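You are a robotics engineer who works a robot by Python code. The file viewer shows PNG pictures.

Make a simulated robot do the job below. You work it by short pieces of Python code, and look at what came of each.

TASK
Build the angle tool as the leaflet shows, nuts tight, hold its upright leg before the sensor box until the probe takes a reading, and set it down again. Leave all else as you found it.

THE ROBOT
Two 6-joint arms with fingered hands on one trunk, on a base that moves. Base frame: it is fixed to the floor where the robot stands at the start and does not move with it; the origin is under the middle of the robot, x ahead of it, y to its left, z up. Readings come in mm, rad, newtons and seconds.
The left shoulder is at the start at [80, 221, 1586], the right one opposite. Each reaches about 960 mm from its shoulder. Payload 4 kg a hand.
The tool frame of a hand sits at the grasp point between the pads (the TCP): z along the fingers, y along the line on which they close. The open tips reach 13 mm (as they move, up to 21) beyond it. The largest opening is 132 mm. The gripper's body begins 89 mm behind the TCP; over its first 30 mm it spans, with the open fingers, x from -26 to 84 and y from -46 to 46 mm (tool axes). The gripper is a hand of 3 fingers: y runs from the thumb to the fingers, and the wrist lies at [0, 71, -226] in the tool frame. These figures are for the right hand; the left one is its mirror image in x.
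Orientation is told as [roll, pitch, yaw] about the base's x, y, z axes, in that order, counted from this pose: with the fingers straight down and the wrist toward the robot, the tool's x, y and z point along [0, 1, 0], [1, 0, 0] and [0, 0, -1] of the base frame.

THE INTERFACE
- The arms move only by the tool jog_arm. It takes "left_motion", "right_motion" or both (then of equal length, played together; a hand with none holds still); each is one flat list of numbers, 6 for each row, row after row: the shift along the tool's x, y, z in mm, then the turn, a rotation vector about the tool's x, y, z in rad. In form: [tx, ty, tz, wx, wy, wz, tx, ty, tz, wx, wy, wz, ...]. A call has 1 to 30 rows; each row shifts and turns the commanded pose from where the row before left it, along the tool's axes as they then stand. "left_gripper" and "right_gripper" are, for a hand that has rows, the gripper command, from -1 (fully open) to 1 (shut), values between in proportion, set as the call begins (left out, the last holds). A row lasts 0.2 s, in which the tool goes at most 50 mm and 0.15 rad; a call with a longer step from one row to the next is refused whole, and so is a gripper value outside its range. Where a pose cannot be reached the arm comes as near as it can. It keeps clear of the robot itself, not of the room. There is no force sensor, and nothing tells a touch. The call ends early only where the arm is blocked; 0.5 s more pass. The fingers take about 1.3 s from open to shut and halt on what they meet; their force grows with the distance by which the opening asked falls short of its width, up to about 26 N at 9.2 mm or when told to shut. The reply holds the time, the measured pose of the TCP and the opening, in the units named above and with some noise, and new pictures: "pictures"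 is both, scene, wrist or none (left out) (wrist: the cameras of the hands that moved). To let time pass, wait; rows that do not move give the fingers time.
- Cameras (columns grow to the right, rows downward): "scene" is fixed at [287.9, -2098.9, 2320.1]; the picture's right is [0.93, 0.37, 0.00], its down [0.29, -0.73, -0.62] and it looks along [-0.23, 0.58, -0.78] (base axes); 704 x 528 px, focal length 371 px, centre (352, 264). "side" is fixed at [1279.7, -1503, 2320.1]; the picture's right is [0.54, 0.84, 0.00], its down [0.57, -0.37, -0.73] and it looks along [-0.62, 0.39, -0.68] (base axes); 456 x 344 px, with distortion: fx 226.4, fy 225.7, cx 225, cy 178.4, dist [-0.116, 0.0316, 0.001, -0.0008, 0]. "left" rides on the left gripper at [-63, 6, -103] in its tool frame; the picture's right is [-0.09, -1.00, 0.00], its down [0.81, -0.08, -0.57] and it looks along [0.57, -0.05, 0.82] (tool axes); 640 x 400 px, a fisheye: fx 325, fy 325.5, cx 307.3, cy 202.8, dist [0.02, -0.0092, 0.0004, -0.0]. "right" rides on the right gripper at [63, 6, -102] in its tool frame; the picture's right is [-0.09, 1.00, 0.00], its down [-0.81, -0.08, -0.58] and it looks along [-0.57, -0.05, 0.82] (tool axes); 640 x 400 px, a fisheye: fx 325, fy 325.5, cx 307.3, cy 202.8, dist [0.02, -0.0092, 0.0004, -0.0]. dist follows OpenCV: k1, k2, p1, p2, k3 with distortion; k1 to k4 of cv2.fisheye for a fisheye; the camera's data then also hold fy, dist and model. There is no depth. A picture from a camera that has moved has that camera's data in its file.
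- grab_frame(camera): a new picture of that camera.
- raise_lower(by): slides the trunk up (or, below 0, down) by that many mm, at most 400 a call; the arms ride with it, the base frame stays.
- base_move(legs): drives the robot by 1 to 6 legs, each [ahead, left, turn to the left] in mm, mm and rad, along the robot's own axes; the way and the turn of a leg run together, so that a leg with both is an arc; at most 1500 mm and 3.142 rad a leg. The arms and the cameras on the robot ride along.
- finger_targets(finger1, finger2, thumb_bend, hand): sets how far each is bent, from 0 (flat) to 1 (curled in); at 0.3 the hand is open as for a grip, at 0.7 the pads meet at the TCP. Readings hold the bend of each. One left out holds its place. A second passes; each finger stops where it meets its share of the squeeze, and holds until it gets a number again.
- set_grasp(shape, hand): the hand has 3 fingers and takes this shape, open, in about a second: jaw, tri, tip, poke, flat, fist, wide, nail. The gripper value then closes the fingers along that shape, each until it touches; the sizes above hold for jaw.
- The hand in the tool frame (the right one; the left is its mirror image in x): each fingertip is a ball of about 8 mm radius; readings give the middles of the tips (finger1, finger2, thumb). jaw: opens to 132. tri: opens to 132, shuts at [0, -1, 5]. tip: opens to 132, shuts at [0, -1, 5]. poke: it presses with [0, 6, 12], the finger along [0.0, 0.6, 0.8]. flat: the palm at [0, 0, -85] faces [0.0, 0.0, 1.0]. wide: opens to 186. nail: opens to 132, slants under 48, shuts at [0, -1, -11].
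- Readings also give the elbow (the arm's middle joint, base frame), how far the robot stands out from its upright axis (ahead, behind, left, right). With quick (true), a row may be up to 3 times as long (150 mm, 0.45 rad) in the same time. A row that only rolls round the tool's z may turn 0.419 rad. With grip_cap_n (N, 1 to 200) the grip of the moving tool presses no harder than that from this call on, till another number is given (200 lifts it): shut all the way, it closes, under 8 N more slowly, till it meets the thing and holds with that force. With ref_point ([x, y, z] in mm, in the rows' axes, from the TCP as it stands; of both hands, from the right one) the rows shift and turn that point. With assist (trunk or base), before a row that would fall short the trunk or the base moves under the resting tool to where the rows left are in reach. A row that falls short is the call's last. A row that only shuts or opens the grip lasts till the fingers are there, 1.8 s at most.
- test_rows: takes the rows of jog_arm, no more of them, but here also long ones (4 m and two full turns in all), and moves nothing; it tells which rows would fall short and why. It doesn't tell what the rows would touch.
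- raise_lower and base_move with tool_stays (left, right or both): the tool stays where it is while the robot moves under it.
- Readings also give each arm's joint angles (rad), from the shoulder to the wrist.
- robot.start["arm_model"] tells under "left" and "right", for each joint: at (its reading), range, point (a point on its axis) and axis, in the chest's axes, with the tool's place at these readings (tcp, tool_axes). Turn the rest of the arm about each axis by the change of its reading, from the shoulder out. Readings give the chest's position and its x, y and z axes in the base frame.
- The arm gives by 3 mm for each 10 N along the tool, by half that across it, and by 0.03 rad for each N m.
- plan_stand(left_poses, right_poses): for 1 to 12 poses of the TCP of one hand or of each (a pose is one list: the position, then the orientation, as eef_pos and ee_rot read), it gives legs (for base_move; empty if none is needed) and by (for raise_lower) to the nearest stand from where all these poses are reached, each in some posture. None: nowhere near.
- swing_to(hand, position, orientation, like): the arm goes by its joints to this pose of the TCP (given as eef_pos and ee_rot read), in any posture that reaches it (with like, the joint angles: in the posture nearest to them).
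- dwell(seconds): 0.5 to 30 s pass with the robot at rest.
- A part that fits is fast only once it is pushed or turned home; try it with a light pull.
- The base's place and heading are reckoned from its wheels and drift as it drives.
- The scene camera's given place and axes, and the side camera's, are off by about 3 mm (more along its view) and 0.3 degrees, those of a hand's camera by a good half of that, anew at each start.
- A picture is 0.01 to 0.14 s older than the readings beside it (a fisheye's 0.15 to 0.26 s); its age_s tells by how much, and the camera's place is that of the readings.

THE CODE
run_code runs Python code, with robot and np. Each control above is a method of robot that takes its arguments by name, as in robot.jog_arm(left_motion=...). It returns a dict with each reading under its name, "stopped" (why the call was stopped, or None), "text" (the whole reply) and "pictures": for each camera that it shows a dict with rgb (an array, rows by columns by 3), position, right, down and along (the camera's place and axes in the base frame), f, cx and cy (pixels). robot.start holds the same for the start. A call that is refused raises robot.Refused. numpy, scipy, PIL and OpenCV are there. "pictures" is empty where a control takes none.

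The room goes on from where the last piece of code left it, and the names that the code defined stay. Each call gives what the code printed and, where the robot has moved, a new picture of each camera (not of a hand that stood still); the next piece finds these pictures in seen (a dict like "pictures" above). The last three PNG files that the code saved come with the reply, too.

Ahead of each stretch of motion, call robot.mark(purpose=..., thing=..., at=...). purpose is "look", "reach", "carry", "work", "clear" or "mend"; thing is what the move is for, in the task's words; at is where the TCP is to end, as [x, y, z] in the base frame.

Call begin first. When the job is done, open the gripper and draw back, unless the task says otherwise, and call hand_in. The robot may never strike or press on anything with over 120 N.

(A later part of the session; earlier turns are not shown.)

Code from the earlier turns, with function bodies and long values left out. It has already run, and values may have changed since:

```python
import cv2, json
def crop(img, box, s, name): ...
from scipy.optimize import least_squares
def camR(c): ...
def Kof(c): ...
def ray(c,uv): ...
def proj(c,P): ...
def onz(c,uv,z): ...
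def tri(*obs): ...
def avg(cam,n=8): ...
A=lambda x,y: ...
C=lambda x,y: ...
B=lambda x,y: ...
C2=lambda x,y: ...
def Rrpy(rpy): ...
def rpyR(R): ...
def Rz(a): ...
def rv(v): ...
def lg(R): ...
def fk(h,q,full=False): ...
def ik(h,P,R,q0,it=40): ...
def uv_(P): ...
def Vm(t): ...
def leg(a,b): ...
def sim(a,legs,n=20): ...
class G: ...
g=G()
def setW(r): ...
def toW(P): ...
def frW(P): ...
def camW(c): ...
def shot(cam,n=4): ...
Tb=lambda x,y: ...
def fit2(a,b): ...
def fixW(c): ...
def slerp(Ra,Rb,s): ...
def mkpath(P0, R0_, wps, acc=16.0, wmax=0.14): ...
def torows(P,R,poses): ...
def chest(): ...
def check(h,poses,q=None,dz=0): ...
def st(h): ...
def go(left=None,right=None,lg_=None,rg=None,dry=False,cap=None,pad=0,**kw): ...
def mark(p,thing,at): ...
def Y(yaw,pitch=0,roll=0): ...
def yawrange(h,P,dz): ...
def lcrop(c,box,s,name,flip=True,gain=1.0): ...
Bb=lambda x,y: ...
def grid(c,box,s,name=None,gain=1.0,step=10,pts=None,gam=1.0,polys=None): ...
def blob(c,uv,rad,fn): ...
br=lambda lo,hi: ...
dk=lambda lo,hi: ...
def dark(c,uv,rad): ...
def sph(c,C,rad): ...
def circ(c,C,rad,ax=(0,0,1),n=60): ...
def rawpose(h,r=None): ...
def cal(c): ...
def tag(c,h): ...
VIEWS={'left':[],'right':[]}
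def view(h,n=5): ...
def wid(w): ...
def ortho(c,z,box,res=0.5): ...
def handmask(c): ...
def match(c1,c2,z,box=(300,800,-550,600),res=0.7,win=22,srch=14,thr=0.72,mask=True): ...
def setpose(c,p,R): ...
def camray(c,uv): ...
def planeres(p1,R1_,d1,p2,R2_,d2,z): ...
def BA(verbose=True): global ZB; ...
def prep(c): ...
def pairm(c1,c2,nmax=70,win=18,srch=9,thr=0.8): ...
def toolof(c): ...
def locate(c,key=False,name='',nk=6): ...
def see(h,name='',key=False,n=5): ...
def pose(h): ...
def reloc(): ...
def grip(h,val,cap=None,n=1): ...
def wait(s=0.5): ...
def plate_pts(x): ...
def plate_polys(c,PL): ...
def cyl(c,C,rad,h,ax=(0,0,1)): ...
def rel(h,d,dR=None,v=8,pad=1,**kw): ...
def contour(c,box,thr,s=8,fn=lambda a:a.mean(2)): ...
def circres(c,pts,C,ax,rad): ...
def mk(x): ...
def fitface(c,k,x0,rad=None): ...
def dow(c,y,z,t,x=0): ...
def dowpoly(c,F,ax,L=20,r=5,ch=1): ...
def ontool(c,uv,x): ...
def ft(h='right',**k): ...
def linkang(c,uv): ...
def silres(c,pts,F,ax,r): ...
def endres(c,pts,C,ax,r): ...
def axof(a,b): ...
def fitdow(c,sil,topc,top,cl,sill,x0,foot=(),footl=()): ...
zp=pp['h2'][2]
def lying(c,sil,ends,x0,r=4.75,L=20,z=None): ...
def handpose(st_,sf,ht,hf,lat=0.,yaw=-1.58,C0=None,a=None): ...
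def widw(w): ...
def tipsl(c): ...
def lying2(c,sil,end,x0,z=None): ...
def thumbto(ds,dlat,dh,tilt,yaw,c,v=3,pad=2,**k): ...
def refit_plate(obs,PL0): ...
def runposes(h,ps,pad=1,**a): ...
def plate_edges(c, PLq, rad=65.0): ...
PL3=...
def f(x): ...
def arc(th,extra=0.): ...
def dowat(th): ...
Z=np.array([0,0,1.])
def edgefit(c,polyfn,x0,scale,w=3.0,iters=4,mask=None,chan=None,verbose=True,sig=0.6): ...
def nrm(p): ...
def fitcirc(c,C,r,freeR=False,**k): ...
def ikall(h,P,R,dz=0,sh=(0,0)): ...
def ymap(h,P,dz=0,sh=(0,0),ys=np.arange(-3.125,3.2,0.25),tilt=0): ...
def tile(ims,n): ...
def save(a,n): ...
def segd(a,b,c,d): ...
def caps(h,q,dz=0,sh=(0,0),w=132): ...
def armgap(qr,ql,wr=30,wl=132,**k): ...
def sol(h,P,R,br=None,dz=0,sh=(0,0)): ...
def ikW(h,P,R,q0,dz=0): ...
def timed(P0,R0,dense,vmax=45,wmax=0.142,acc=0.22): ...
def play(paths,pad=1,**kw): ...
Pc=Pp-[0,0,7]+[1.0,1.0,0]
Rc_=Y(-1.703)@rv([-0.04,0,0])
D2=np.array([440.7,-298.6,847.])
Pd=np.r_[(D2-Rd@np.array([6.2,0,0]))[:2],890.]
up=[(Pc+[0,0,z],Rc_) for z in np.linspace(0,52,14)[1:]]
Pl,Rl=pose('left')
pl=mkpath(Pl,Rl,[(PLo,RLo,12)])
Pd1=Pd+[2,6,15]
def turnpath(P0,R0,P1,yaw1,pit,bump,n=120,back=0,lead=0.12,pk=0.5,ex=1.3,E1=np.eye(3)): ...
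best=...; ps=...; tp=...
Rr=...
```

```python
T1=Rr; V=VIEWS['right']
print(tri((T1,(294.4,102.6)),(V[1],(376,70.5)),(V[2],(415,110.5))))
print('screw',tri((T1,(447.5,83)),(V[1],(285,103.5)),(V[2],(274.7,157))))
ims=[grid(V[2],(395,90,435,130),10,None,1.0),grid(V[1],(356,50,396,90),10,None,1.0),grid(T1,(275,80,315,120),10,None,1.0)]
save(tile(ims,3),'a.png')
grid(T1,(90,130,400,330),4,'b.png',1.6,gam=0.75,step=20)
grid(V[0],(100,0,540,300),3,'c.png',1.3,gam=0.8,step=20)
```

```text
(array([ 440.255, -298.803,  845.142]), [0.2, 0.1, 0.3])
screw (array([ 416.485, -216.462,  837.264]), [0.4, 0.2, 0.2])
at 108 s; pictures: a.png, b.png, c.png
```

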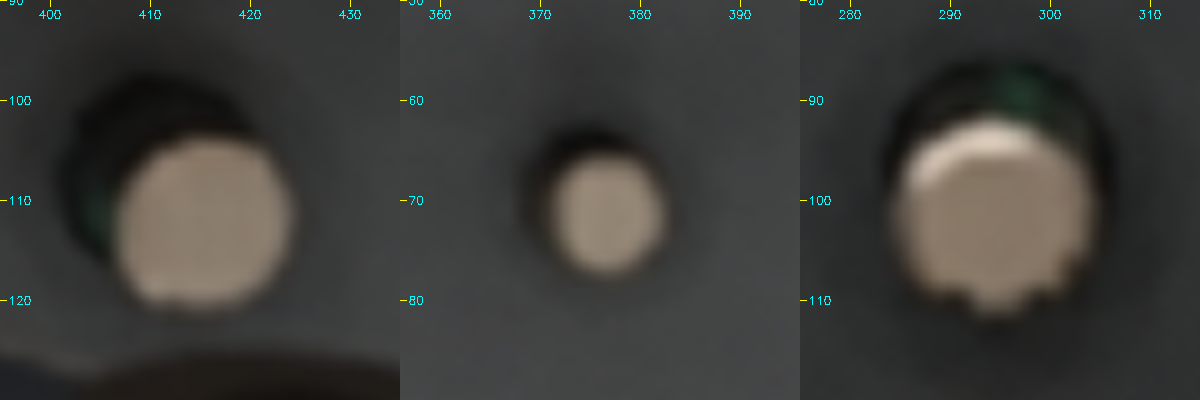

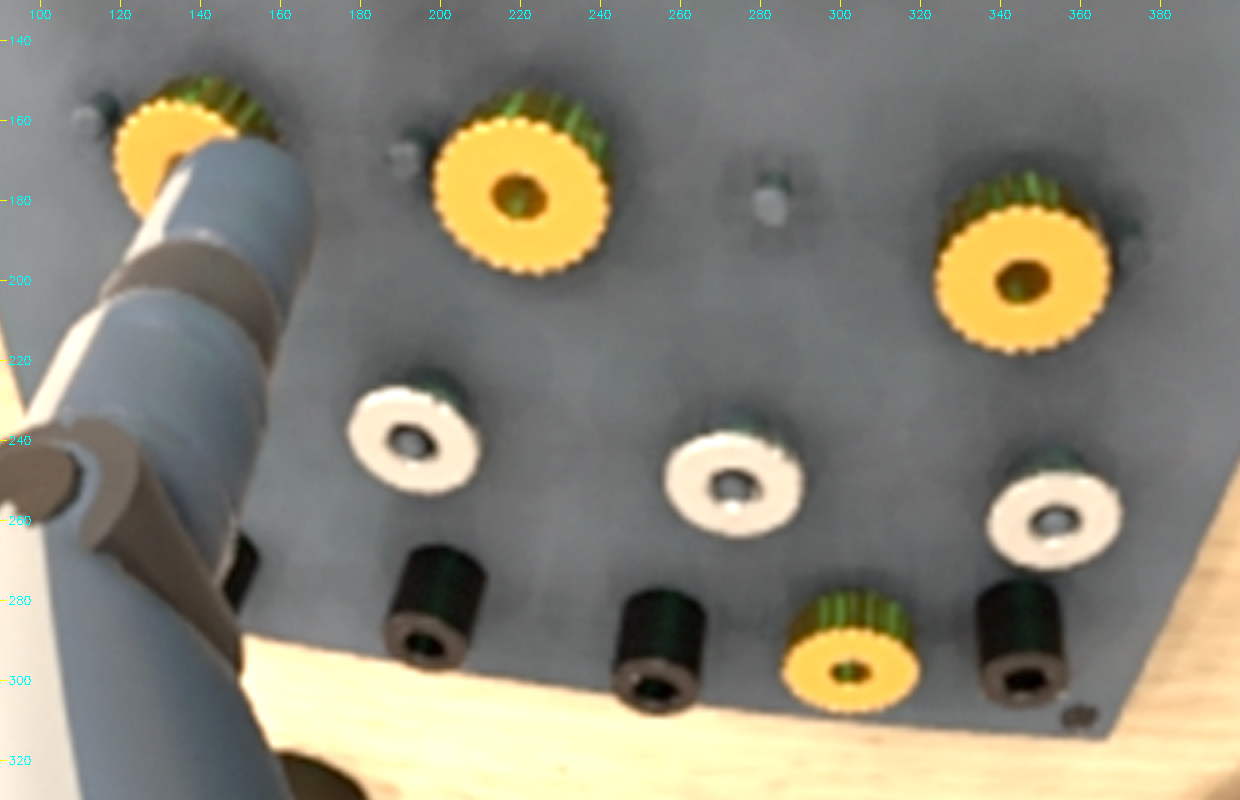

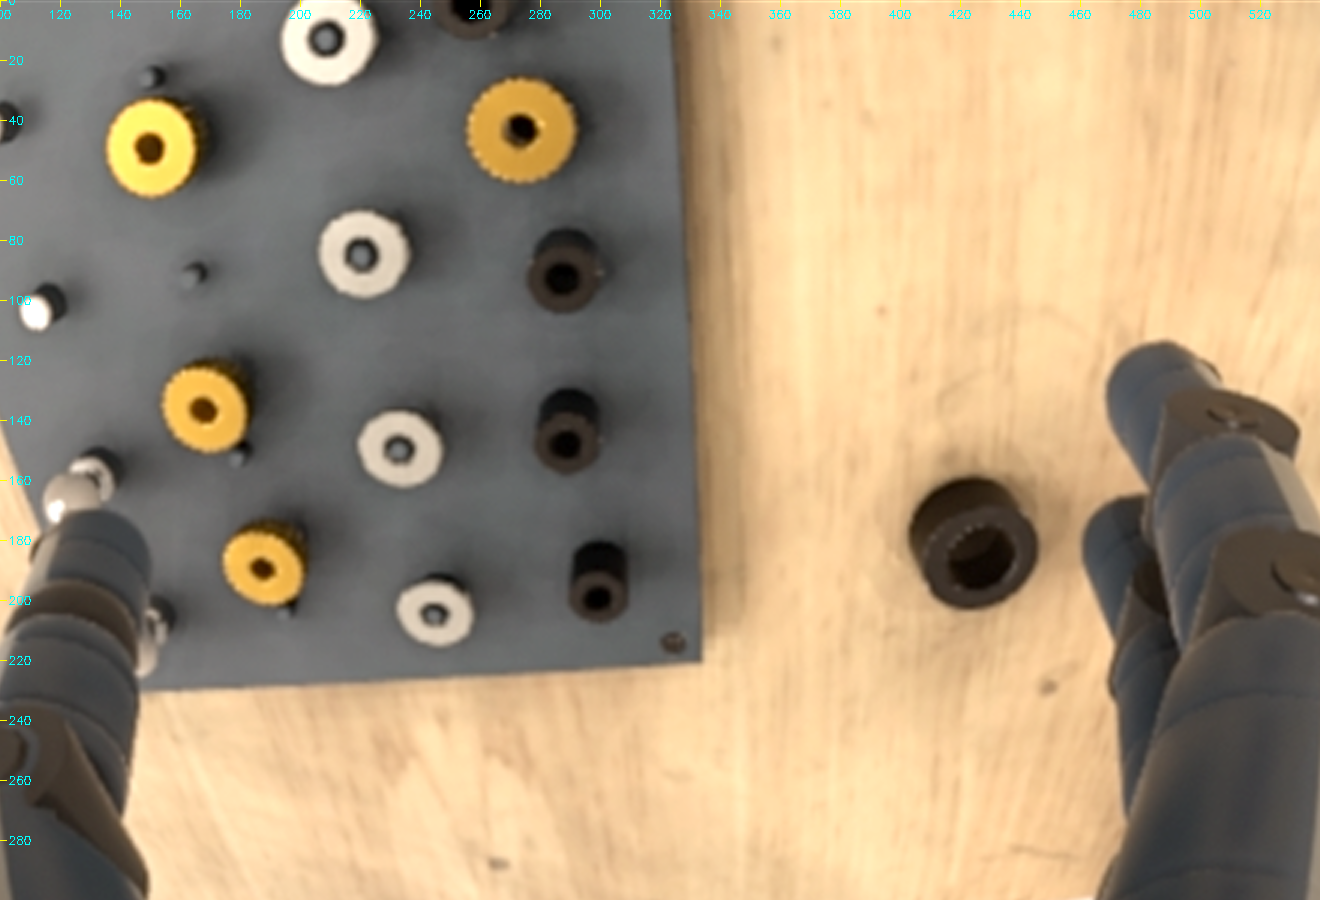

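```python
print(tri((T1,(294.5,103.2)),(V[1],(376.6,71.4)),(V[2],(415.5,112.2))))
PARTS={}
obs={'nutA':[(T1,(345.7,200)),(V[0],(149.8,49)),(V[2],(342.5,19))],'nutB':[(T1,(220,178.8)),(V[0],(168,136.5)),(V[2],(485.5,27.5))],'nutC':[(V[0],(187.7,189)),(V[2],(561.5,31.5)),(V[1],(478,14.5))],'nutD':[(T1,(302.7,297.5)),(V[0],(273.7,43))],
'wA':[(T1,(353.8,260)),(V[0],(209,13))],'wB':[(T1,(273.4,251)),(V[0],(221,84.7))],'wC':[(T1,(193.5,240)),(V[0],(233.3,149.5))],
'sA':[(T1,(346.3,299.7)),(V[0],(258,1.5))],'sB':[(T1,(254,301.7)),(V[0],(287.7,92.5))],'sC':[(T1,(196.5,290.3)),(V[0],(288.7,147.7))]}
for k,o in obs.items():
    p,e=tri(*o); PARTS[k]=p; print(k,p.round(1),e)
PARTS['wD']=onz(V[0],(245,204.2),PARTS['wC'][2]); PARTS['sD']=onz(V[0],(299.3,198.6),PARTS['sC'][2]); print(PARTS['wD'],PARTS['sD'])
for k,r_ in (('nutA',13),('nutB',13),('wB',11),('wC',11),('sB',8)):
    fitcirc(T1,PARTS[k],r_,True,w=3)
```

```text
(array([ 439.915, -298.722,  847.033]), [0.2, 0.2, 0.2])
nutA [ 492.6 -261.9  851.9] [0.0, 0.4, 0.3]
nutB [ 487.7 -336.3  851.8] [0.2, 0.2, 0.3]
nutC [ 489.8 -390.4  851.3] [0.7, 0.3, 0.5]
nutD [ 587.2 -275.4  851.3] [0.3, 0.3]
wA [ 543.6 -245.2  849.3] [0.1, 0.1]
wB [ 542.4 -301.3  849. ] [0.1, 0.1]
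wC [ 541.  -357.2  849. ] [0.0, 0.0]
sA [ 580.7 -243.2  855.6] [0.3, 0.3]
sB [ 593.  -312.7  855.7] [0.1, 0.1]
sC [ 588.  -358.   855.6] [0.0, 0.0]
[ 539.616 -413.294  849.045] [ 590.901 -407.722  855.63 ]
edgefit [ 492.8  -261.87   12.82] rms 0.14
edgefit [ 487.95 -336.31   12.86] rms 0.13
edgefit [ 542.82 -301.42   11.73] rms 0.17
edgefit [ 541.48 -357.56   11.7 ] rms 0.17
edgefit [ 593.55 -313.12    9.14] rms 0.09
at 108 s; pictures: none, as the robot has not moved
```

```python
D2=np.array([440.0,-298.7,847.]); Rd=Y(2.1); od=np.array([6.1,-0.2,0])
Pd=np.r_[(D2-Rd@od)[:2],842.]
mark('reach','dowel',Pd-[0,0,8])
go(right=[(Pd+[0,0,25],Rd,9,10),(Pd,Rd,7)],rg=wid(21),cap=15,pad=2)
Rr=see('right')
t0,r0=fitcirc(Rr,D2,4.3,True,chan=(-1,-1,-1),w=4)
print(Rr['tips'], Rr['Rt'].T@(t0-Rr['Pt']))
u=proj(Rr,D2)
def tipolys(c): return [sph(c,c['Pt']+c['Rt']@t,r) for t,r in zip(c['tips'],(7.5,7.5,8.5))]
a=grid(Rr,(u[0]-70,u[1]-55,u[0]+70,u[1]+55),6,'a.png',1.2,gam=0.8,polys=dowpoly(Rr,t0-20*Z,Z)+tipolys(Rr))
```

```text
right t 110.7 P [ 444.4 -295.5  840.4] rpy [-0.     0.001  2.104] w 21.3 stopped None {"right joints allow a turn about the tool's z of": [1.222, -0.698]}
loc  61 rms 0.29 Pt [ 444.33 -294.76  840.74] d [0.29 0.54 0.02] rpy [-0.     0.001  2.103]
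edgefit [ 438.75 -299.31    4.74] rms 0.28
[[ 11.5  18.7 -11.1]
 [-12.4  19.1 -10.2]
 [  0.7 -19.3 -11.7]] [ 7.113 -1.098 -6.262]
at 111 s; pictures: scene, right, side, a.png
```

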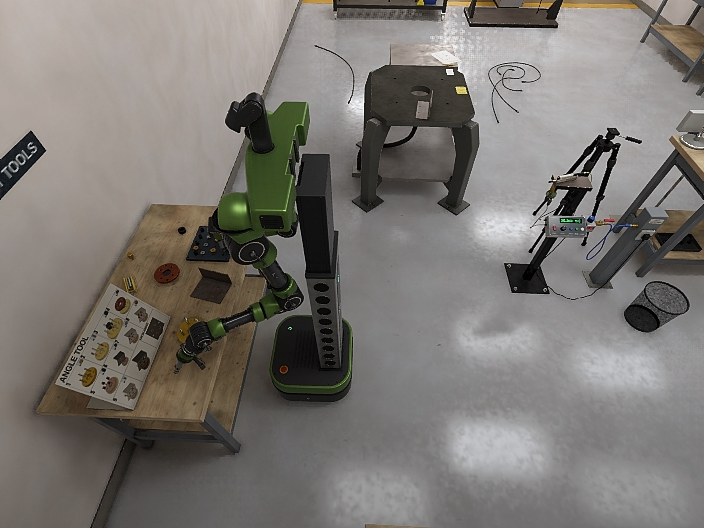

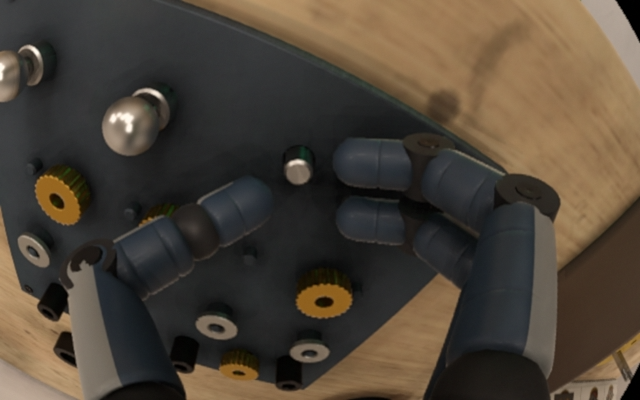

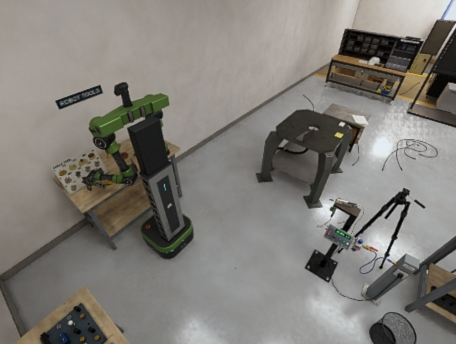

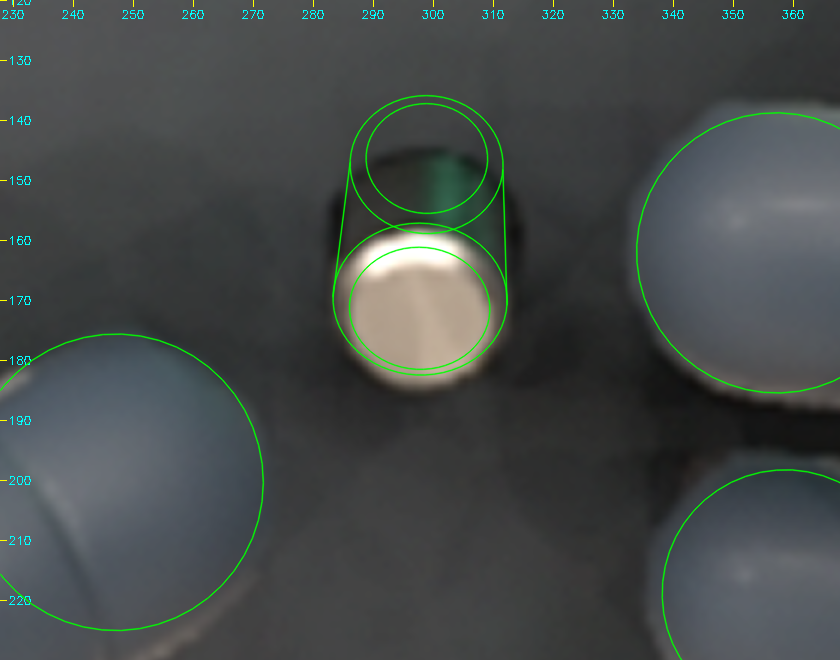

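```python
rel('right',Rr['Rt']@np.array([0,-0.8,6.9]),v=3,pad=2)
Rr=see('right')
t0=onz(Rr,(0,0),847)
t0,r0=fitcirc(Rr,D2,4.3,True,chan=(-1,-1,-1),w=4)
print(Rr['tips'], Rr['Rt'].T@(t0-Rr['Pt']))
u=proj(Rr,D2)
a=grid(Rr,(u[0]-70,u[1]-55,u[0]+70,u[1]+55),6,'a.png',1.2,gam=0.8,polys=dowpoly(Rr,t0-20*Z,Z)+tipolys(Rr))
```

```text
right t 112.0 P [ 444.7 -297.1  835.6] rpy [0.    0.002 2.105] w 20.8 stopped None {"right joints allow a turn about the tool's z of": [1.222, -0.698]}
loc  56 rms 0.31 Pt [ 445.19 -295.94  835.32] d [ 0.95  0.59 -0.67] rpy [0.    0.003 2.104]
edgefit [ 438.91 -299.46    4.76] rms 0.34
[[ 11.5  18.7 -11.1]
 [-11.6  18.2 -10.1]
 [  0.7 -19.3 -11.7]] [  7.203   0.13  -11.682]
at 112 s; pictures: scene, right, side, a.png
```

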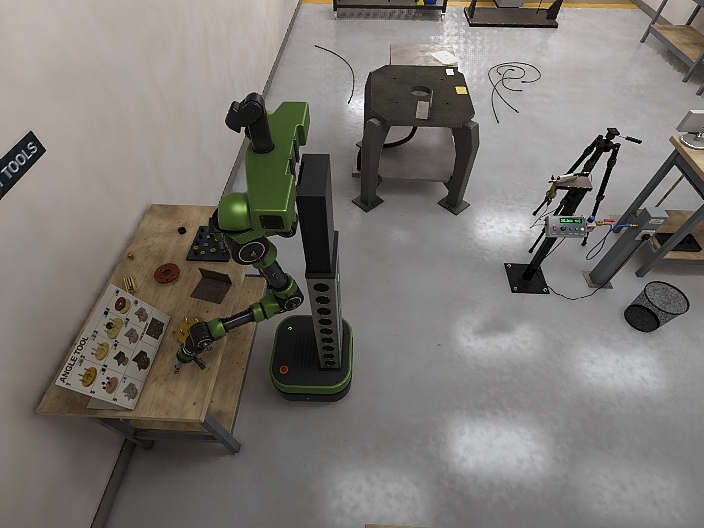

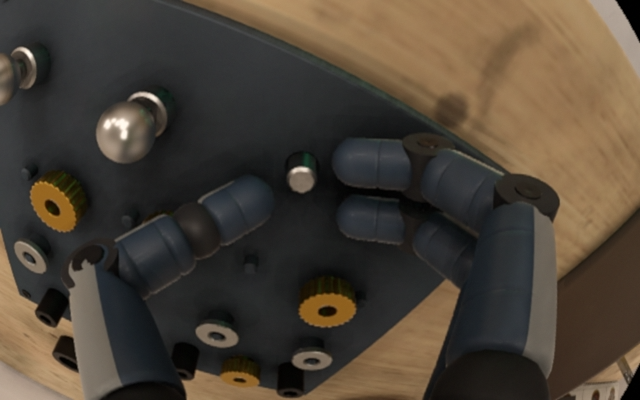

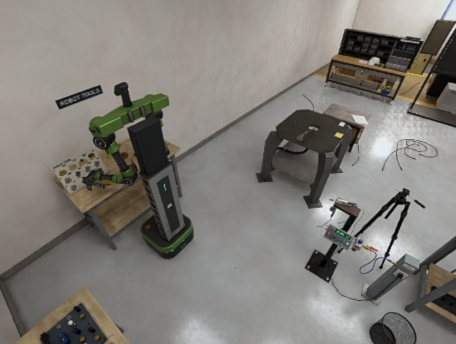

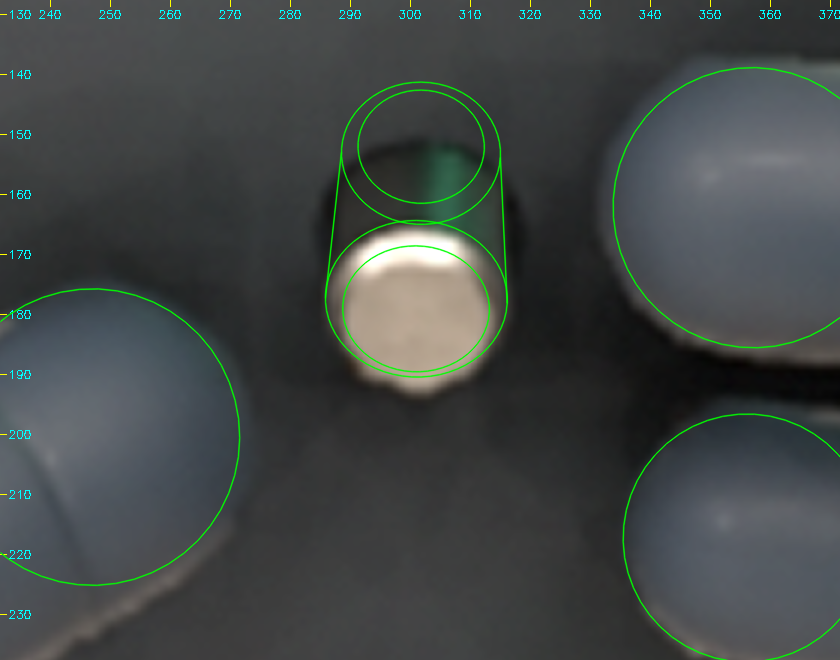

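```python
g.r=robot.jog_arm(right_motion=[0,0,0.8,0,0,0]*2+[0.]*6*3,right_gripper=1,grip_cap_n=6); st('right')
wait(0.8)
Rr=see('right'); print(Rr['tips'])
u=proj(Rr,D2)
a=grid(Rr,(u[0]-70,u[1]-55,u[0]+70,u[1]+55),6,'a.png',1.2,gam=0.8,polys=tipolys(Rr))
```

```text
right t 113.8 P [ 444.9 -296.3  832.8] rpy [ 0.001 -0.002  2.104] w 3.4 stopped None {"right joints allow a turn about the tool's z of": [1.222, -0.698]}
loc  64 rms 0.28 Pt [ 444.85 -295.15  833.32] d [-0.23  0.49  0.57] rpy [ 0.    -0.002  2.104]
[[ 12.   10.9 -11.3]
 [-12.    6.4 -12. ]
 [ -0.7 -10.2 -13.3]]
at 115 s; pictures: scene, right, side, a.png
```

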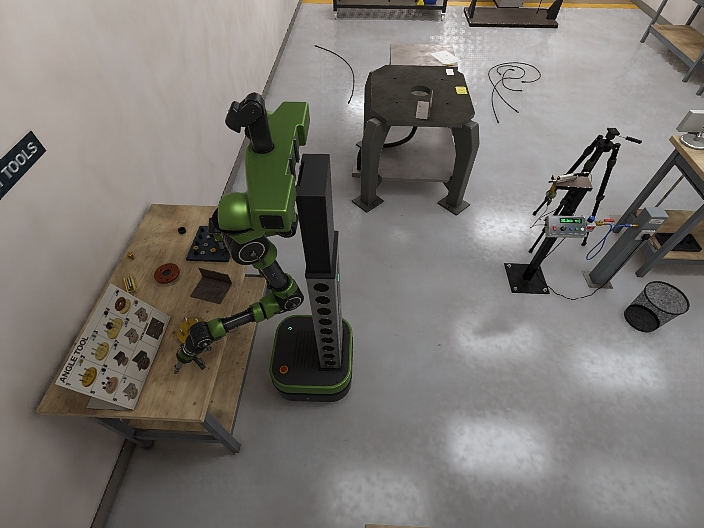

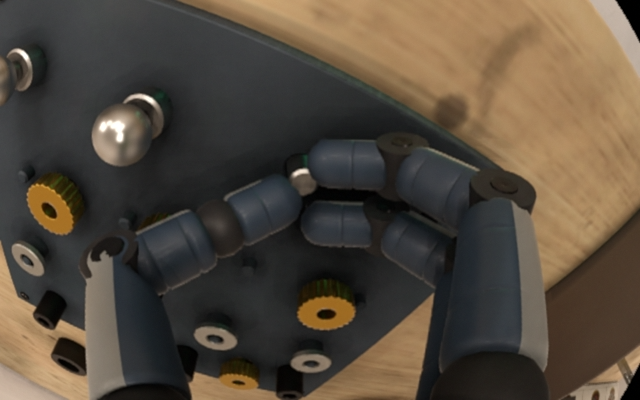

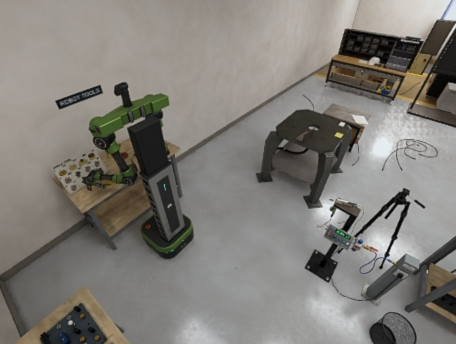

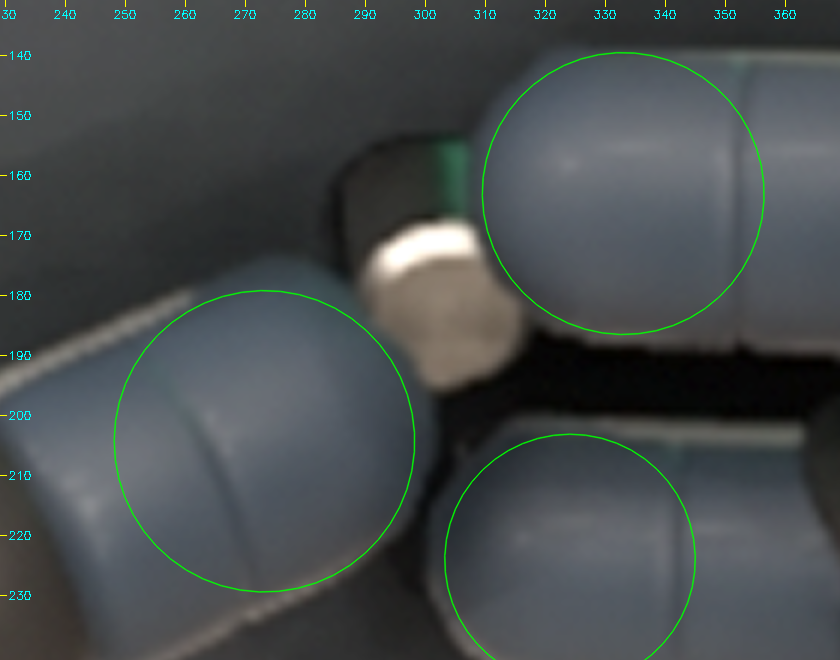

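```python
Rprev=Rr
mark('carry','dowel',[481,247,850])
rel('right',[0,0,17],v=5,pad=1)
Rr=see('right'); print(Rr['tips'])
ims=[grid(c,(255,135,355,225),7,None,1.5,gam=0.7) for c in (Rprev,Rr)]
save(tile(ims,2),'a.png')
```

```text
right t 116.1 P [ 444.6 -295.4  849.9] rpy [-0.001 -0.     2.105] w 3.1 stopped None {"right joints allow a turn about the tool's z of": [1.222, -0.698]}
loc  118 rms 0.30 Pt [ 445.18 -295.18  849.41] d [ 0.56 -0.22 -0.53] rpy [0.    0.002 2.104]
[[ 11.6   9.5  -9.6]
 [-12.    6.4 -12. ]
 [ -0.7 -10.2 -13.3]]
at 116 s; pictures: scene, right, side, a.png
```

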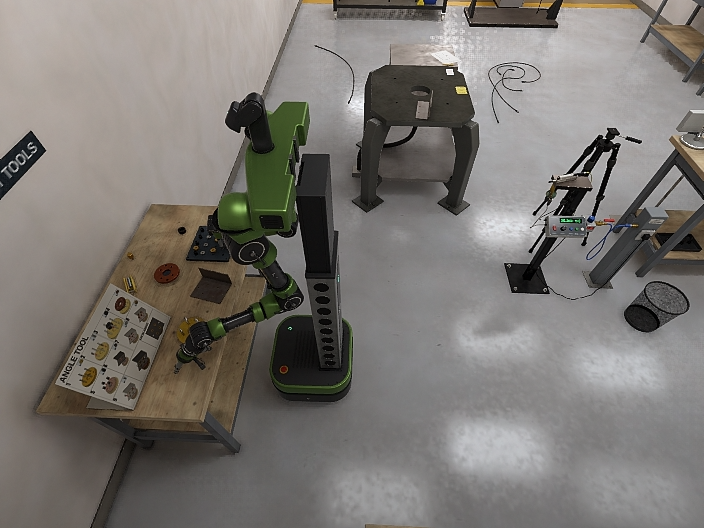

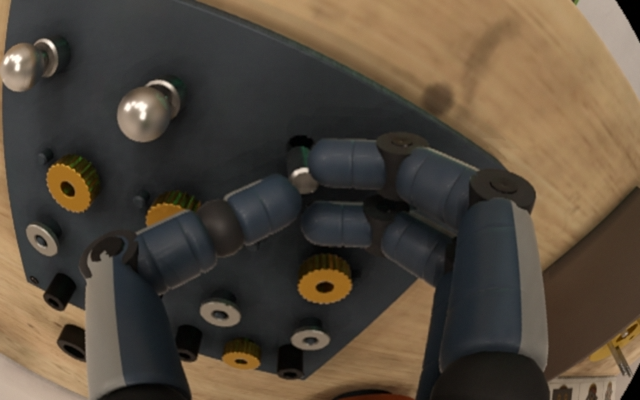

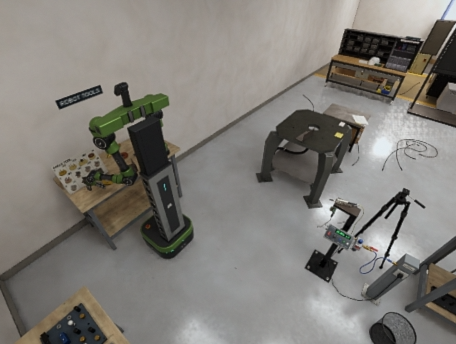

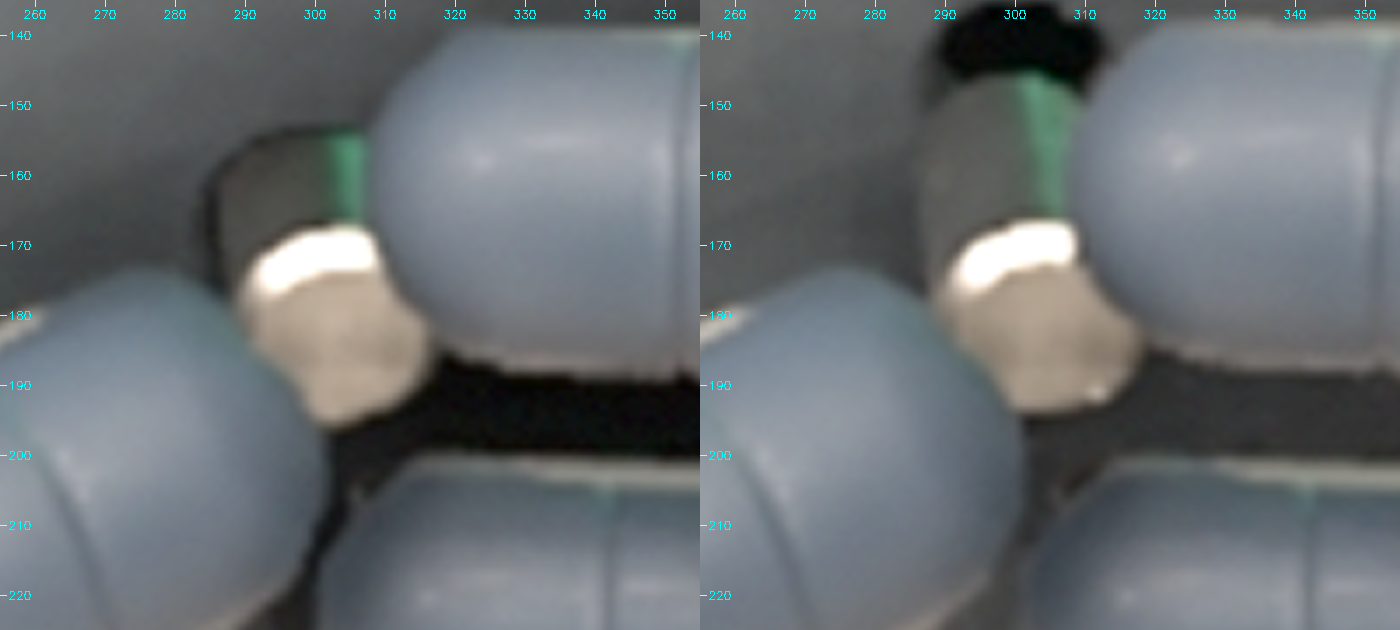

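```python
LO=VIEWS['left'][-1]; R46=VIEWS['right'][46]; R47=VIEWS['right'][47]
grid(LO,(130,170,300,320),6,'a.png',1.6,gam=0.75,polys=plate_polys(LO,PL3))
grid(R47,(10,20,310,310),3.4,'b.png',1.4,gam=0.75,polys=plate_polys(R47,PL3),step=20)
pp3=plate_pts(PL3)
h1a,_=fitcirc(R47,pp3['h1'],5.4,True,chan=(1,1,0),w=3); h1b,_=fitcirc(LO,pp3['h1'],5.2,True,chan=(1,1,0),w=2.5); h1c,_=fitcirc(R46,pp3['h1'],5.4,True,chan=(1,1,0),w=3)
print(pp3)
```

```text
edgefit [480.44 241.66   5.16] rms 0.11
edgefit [480.45 241.15   4.68] rms 0.12
edgefit [480.43 241.76   5.2 ] rms 0.16
{'sa': array([452.733, 224.102, 888.081]), 'sb': array([504.309, 219.358, 888.081]), 'sc': array([499.193, 163.738, 888.081]), 'sd': array([447.618, 168.482, 888.081]), 'h1': array([480.334, 241.446, 834.465]), 'h2': array([471.592, 146.394, 834.465]), 'c': array([475.963, 193.92 , 834.465])}
at 116 s; pictures: a.png, b.png
```

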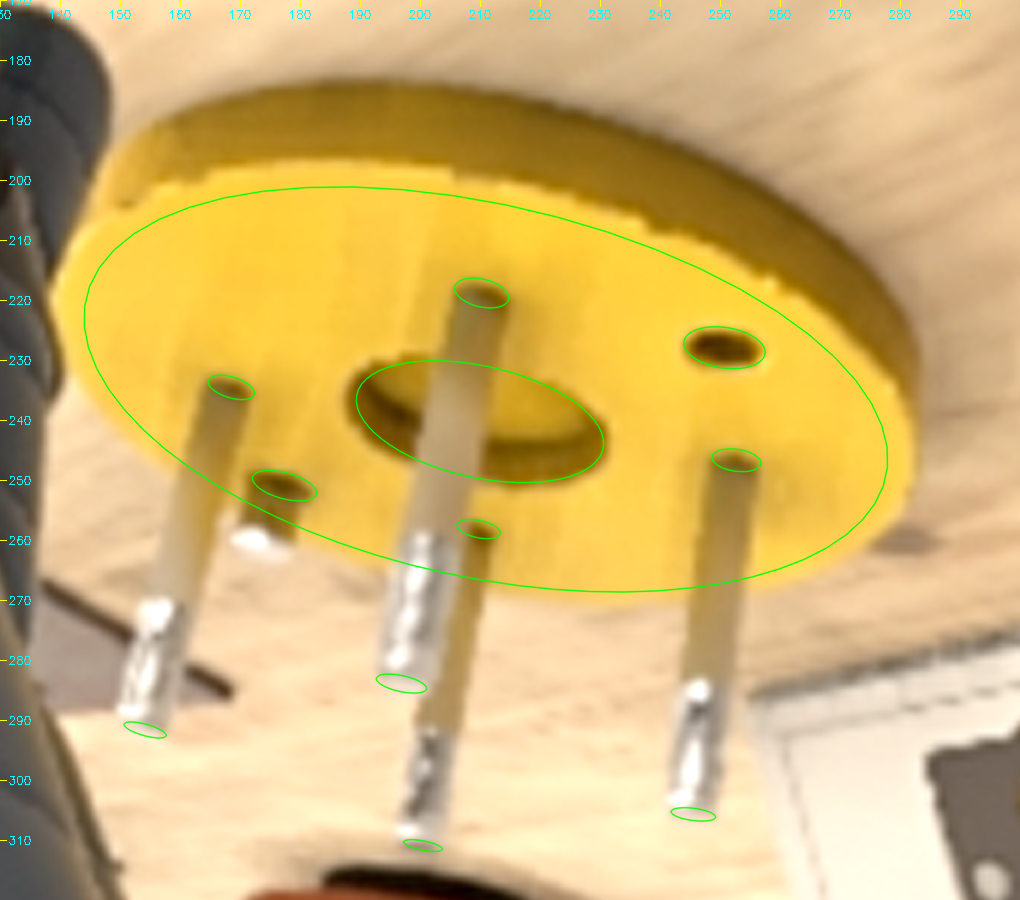

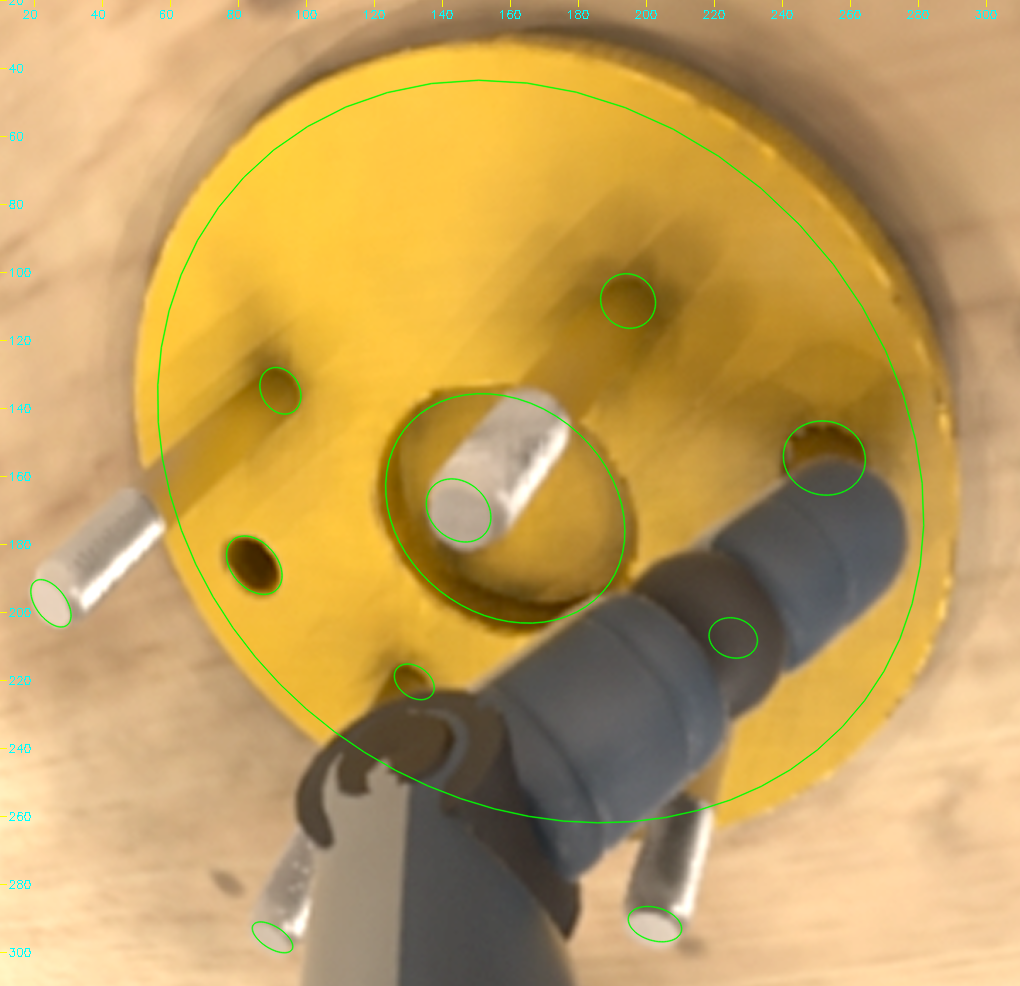

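```python
HL=np.array([480.45,241.6,zp]); Rh=Y(2.85)
Ph=np.r_[(HL-Rh@np.array([6.0,-0.5,0]))[:2],857.]
P,R=pose('right')
w=[(np.r_[P[:2],925],R,30,45),(np.r_[Ph[:2]+[0,3],930],Rh,42,25),(Ph,Rh,14)]
go(right=w,dry=True)
mark('carry','dowel',Ph)
go(right=w,pad=2)
Rr=see('right'); L=see('left'); print(Rr['tips'])
Tl=np.array([6.0,0.8,-13.0]); top=Rr['Pt']+Rr['Rt']@Tl
u=proj(Rr,top-10*Z)
a=grid(Rr,(u[0]-45,u[1]-45,u[0]+45,u[1]+35),9,'a.png',1.6,gam=0.7,polys=[(circ(Rr,HL,5.2),(255,0,0))]+dowpoly(Rr,top-20*Z,Z))
u=proj(L,top-15*Z)
a=grid(L,(u[0]-45,u[1]-35,u[0]+45,u[1]+35),9,'b.png',1.6,gam=0.7,polys=[(circ(L,HL,5.2),(255,0,0))]+dowpoly(L,top-20*Z,Z))
```

```text
right 21 {'margin': np.float64(0.42), 'err': np.float64(0.0), 'dq': np.float64(0.18), 'q': array([-0.97,  0.76,  0.  ,  0.48, -0.75, -1.12, -1.58])}
right t 120.7 P [480.8 246.1 859.2] rpy [ 0.002 -0.005  2.845] w 1.9 stopped None {"right joints allow a turn about the tool's z of": [0.175, -1.047]}
loc  420 rms 0.19 Pt [482.46 246.54 860.24] d [ 1.85 -0.15  1.07] rpy [ 0.002 -0.004  2.845]
loc  420 rms 0.25 Pt [409.72 352.05 885.9 ] d [-0.94 -0.21 -0.5 ] rpy [ 0.351 -0.002 -2.305]
[[ 11.7   9.6 -10.7]
 [-12.    6.4 -12. ]
 [ -0.7 -10.2 -13.3]]
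at 121 s; pictures: scene, right, side, a.png, b.png
```

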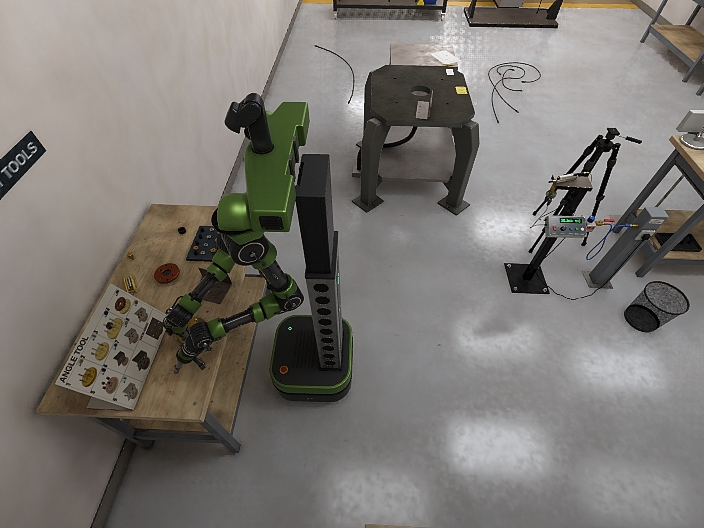

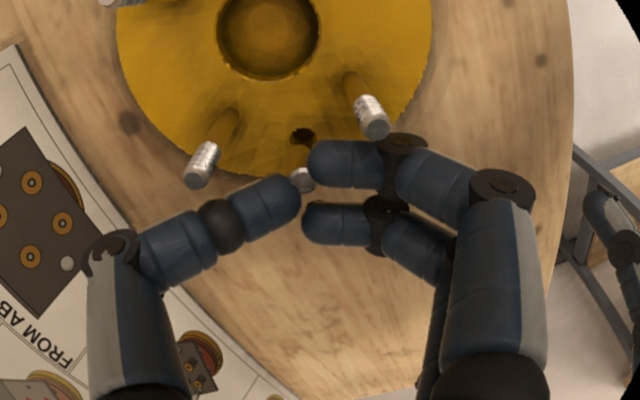

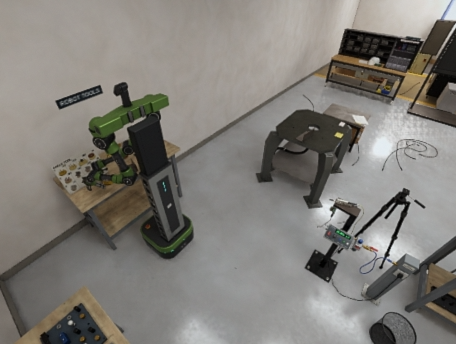

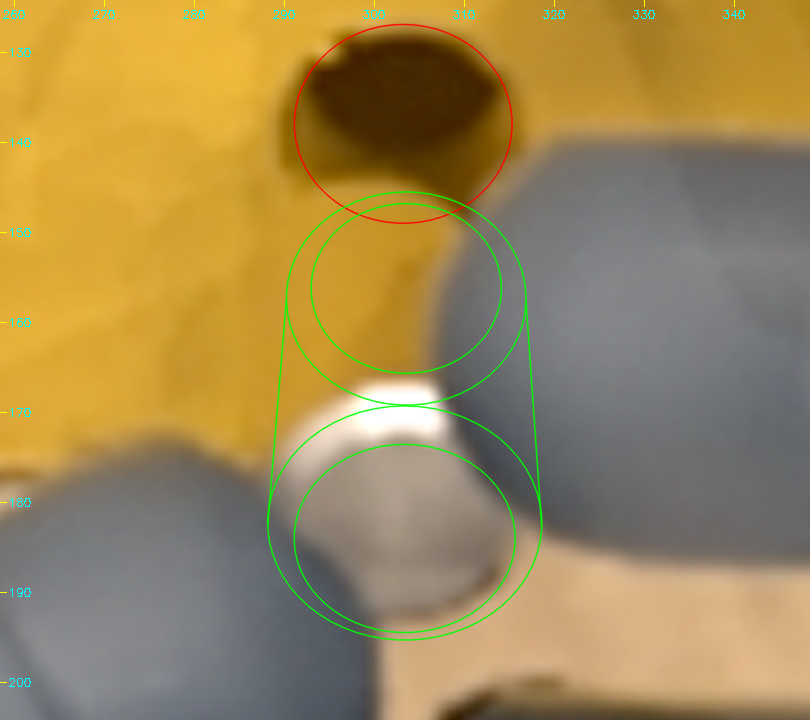

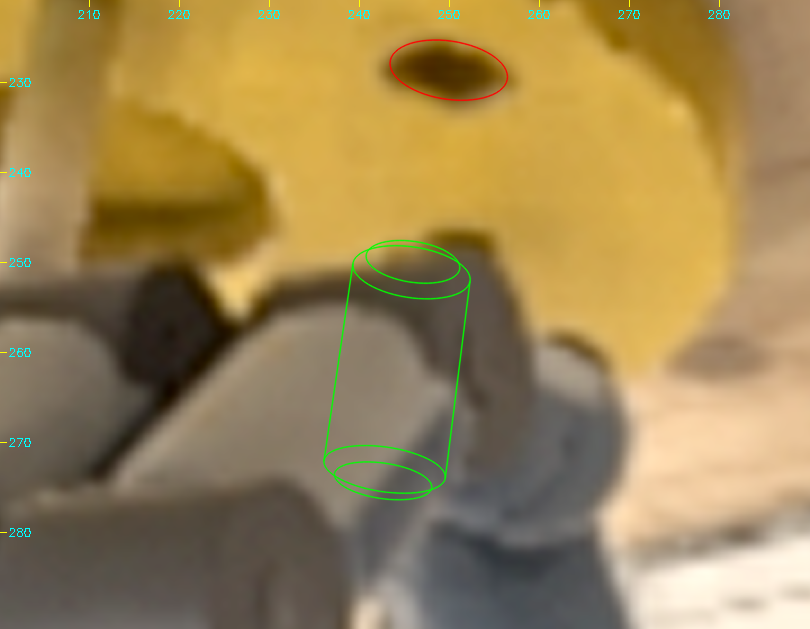

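```python
Rr=see('right',n=12); L=see('left',n=12)
a=grid(Rr,(275,120,330,200),11,None,1.9,gam=1.0)
b=grid(L,(225,220,280,300),11,None,2.2,gam=0.8)
save(tile([a,b],2),'a.png')
grid(L,(130,170,330,370),5,'b.png',1.9,gam=0.7,polys=[sph(L,Rr['Pt']+Rr['Rt']@t,r) for t,r in zip(Rr['tips'],(7.5,7.5,8.5))],step=20)
```

```text
loc  420 rms 0.19 Pt [482.45 246.57 860.23] d [ 1.85 -0.11  1.06] rpy [ 0.002 -0.004  2.845]
loc  420 rms 0.26 Pt [409.71 352.04 885.9 ] d [-0.95 -0.22 -0.5 ] rpy [ 0.351 -0.001 -2.305]
at 121 s; pictures: a.png, b.png
```

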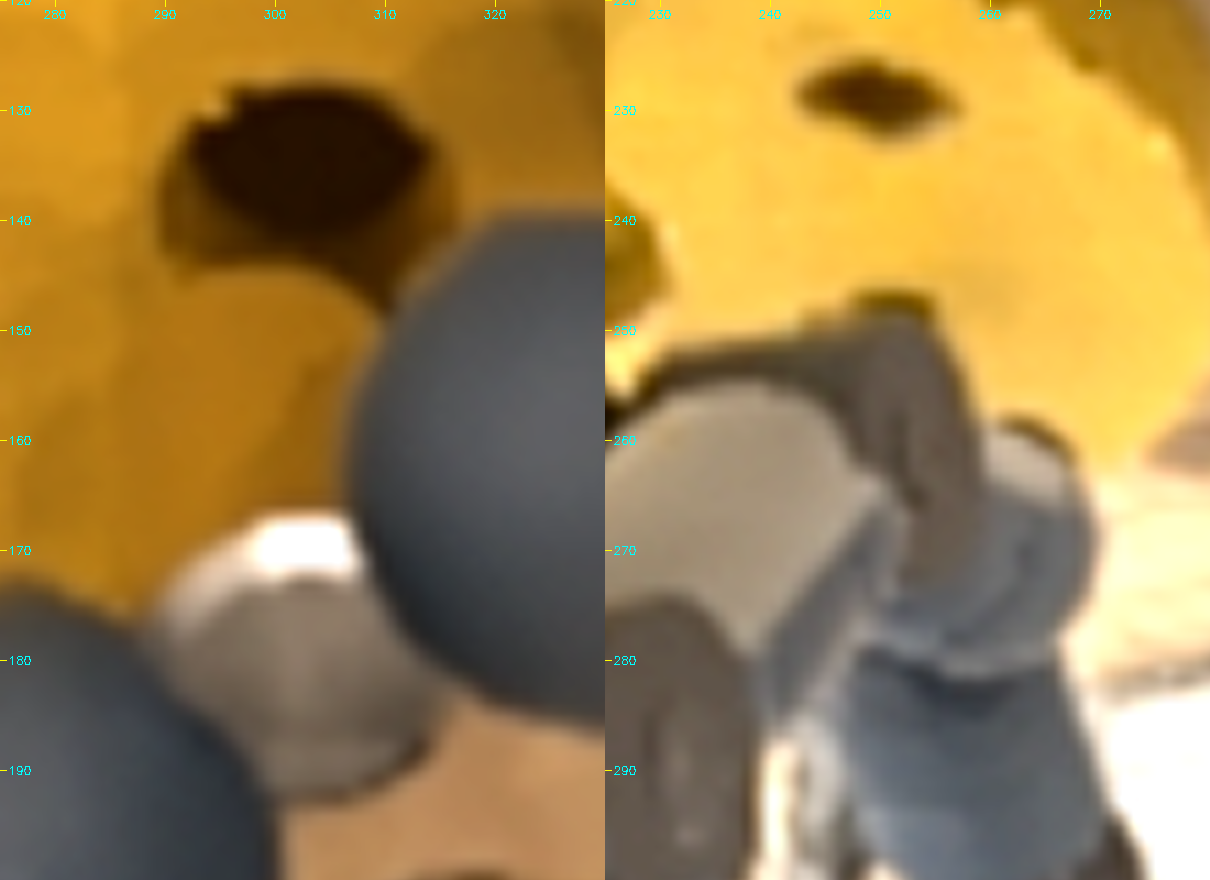

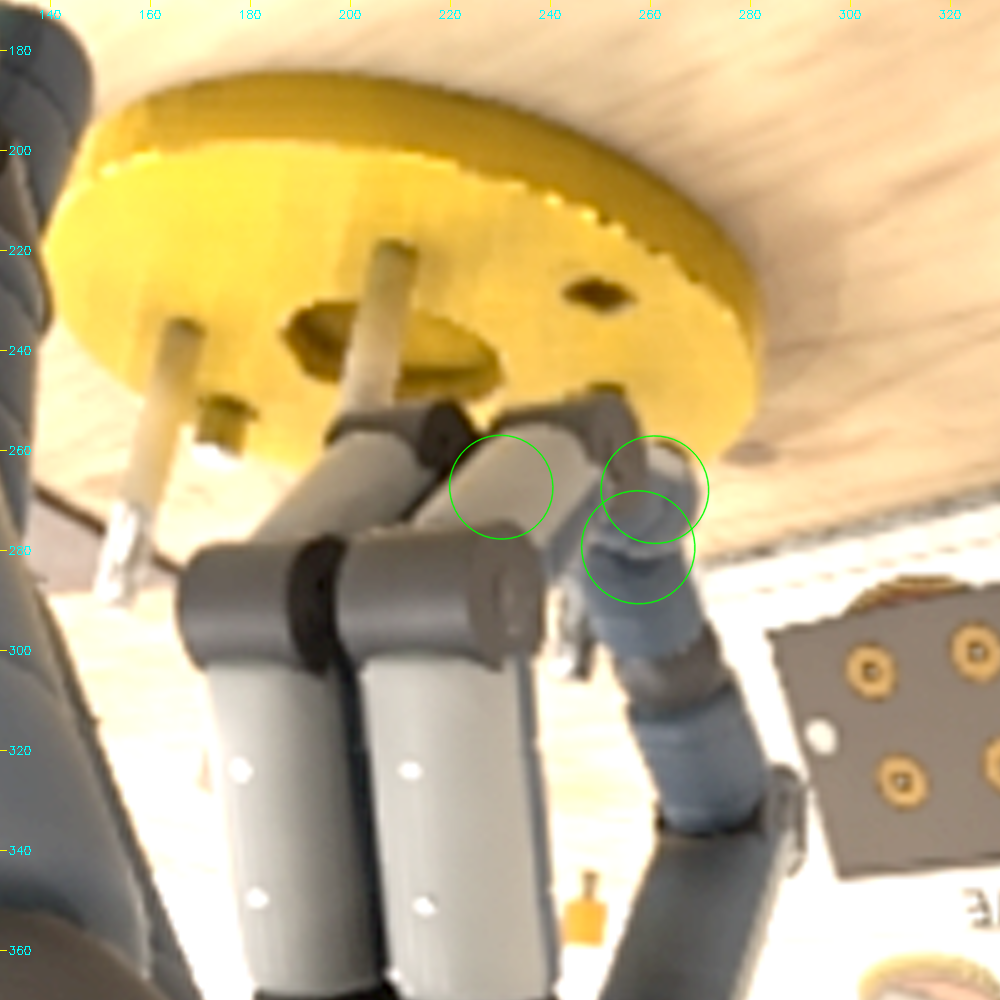

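```python
def pd(pl,pts):
    pl=np.array(pl); pts=np.atleast_2d(np.array(pts,float)); a=pl[:-1]; b=pl[1:]; d=b-a
    t=np.clip(((pts[:,None]-a)*d).sum(2)/((d*d).sum(1)+1e-12),0,1); q=a+t[...,None]*d; D=np.linalg.norm(pts[:,None]-q,axis=2); k=D.argmin(1)
    i=np.arange(len(pts)); s=np.sign(d[k,0]*(pts-q[i,k])[:,1]-d[k,1]*(pts-q[i,k])[:,0]); return D[i,k]*s
def hull(*pls):
    p=np.vstack(pls).astype(np.float32); h=cv2.convexHull(p)[:,0].astype(float); return np.vstack([h,h[:1]])
def dowm(x):
    top=Rr['Pt']+Rr['Rt']@x[:3]; ax=Rr['Rt']@np.array([x[3],x[4],-1]); ax/=np.linalg.norm(ax); return top-20*ax,ax
oR_sil=[(292,144.9),(296,144.1),(300,144.2),(304,145.3),(307,147.2),(309.5,149.3),(285.8,154),(286,160),(286.6,168),(303,192.7),(308,192),(312,190)]
oR_rim=[(289.8,176),(292.5,171.8),(297,167.8),(303,166.3)]
oR_face=[(294,176.5),(298,173.5),(303,172.3),(307,173)]
oL=[(248,246.7),(251,246.3),(254,247),(255.4,249),(244,248.3)]
def f(x):
    F,ax=dowm(x); pr=dowpoly(Rr,F,ax); pl=dowpoly(L,F+[0.3,0.3,0],ax)
    return np.r_[pd(hull(*pr),oR_sil),pd(pr[1],oR_rim),pd(pr[5],oR_face),0.8*pd(hull(*pl),oL),(x[2]+13)/1.5]
s=least_squares(f,[6,0.5,-13,0.01,0.05]); print(s.x.round(3),s.fun.round(2))
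F,ax=dowm(s.x); print('foot',F,'ax',ax,'foot in tool',Rr['Rt'].T@(F-Rr['Pt']))
hR_,r1=fitcirc(Rr,HL,5.5,True,chan=(1,1,0),w=2,mask=lambda q:q[:,1]<142)
a=grid(Rr,(275,120,330,200),11,None,1.9,polys=dowpoly(Rr,F,ax)+[(circ(Rr,hR_,r1),(255,0,0))])
b=grid(L,(225,220,280,300),11,None,2.2,gam=0.8,polys=dowpoly(L,F,ax)+[(circ(L,hR_,r1),(255,0,0))])
save(tile([a,b],2),'a.png')
```

```text
[  5.946   0.659 -12.744   0.008   0.051] [-3.33 -2.47 -1.67 -0.83  0.05  0.52 -2.28 -1.5  -0.91  2.41  2.05  1.74 -0.29  0.65  2.15  2.69  0.13  0.66  0.93  0.74 -0.95 -1.94 -2.73 -2.43  0.29  0.17]
foot [481.067 240.933 853.003] ax [-0.047  0.007  0.999] foot in tool [ 5.785 -0.355  7.229]
edgefit [480.99 242.45   5.85] rms 0.12
at 121 s; pictures: a.png
```

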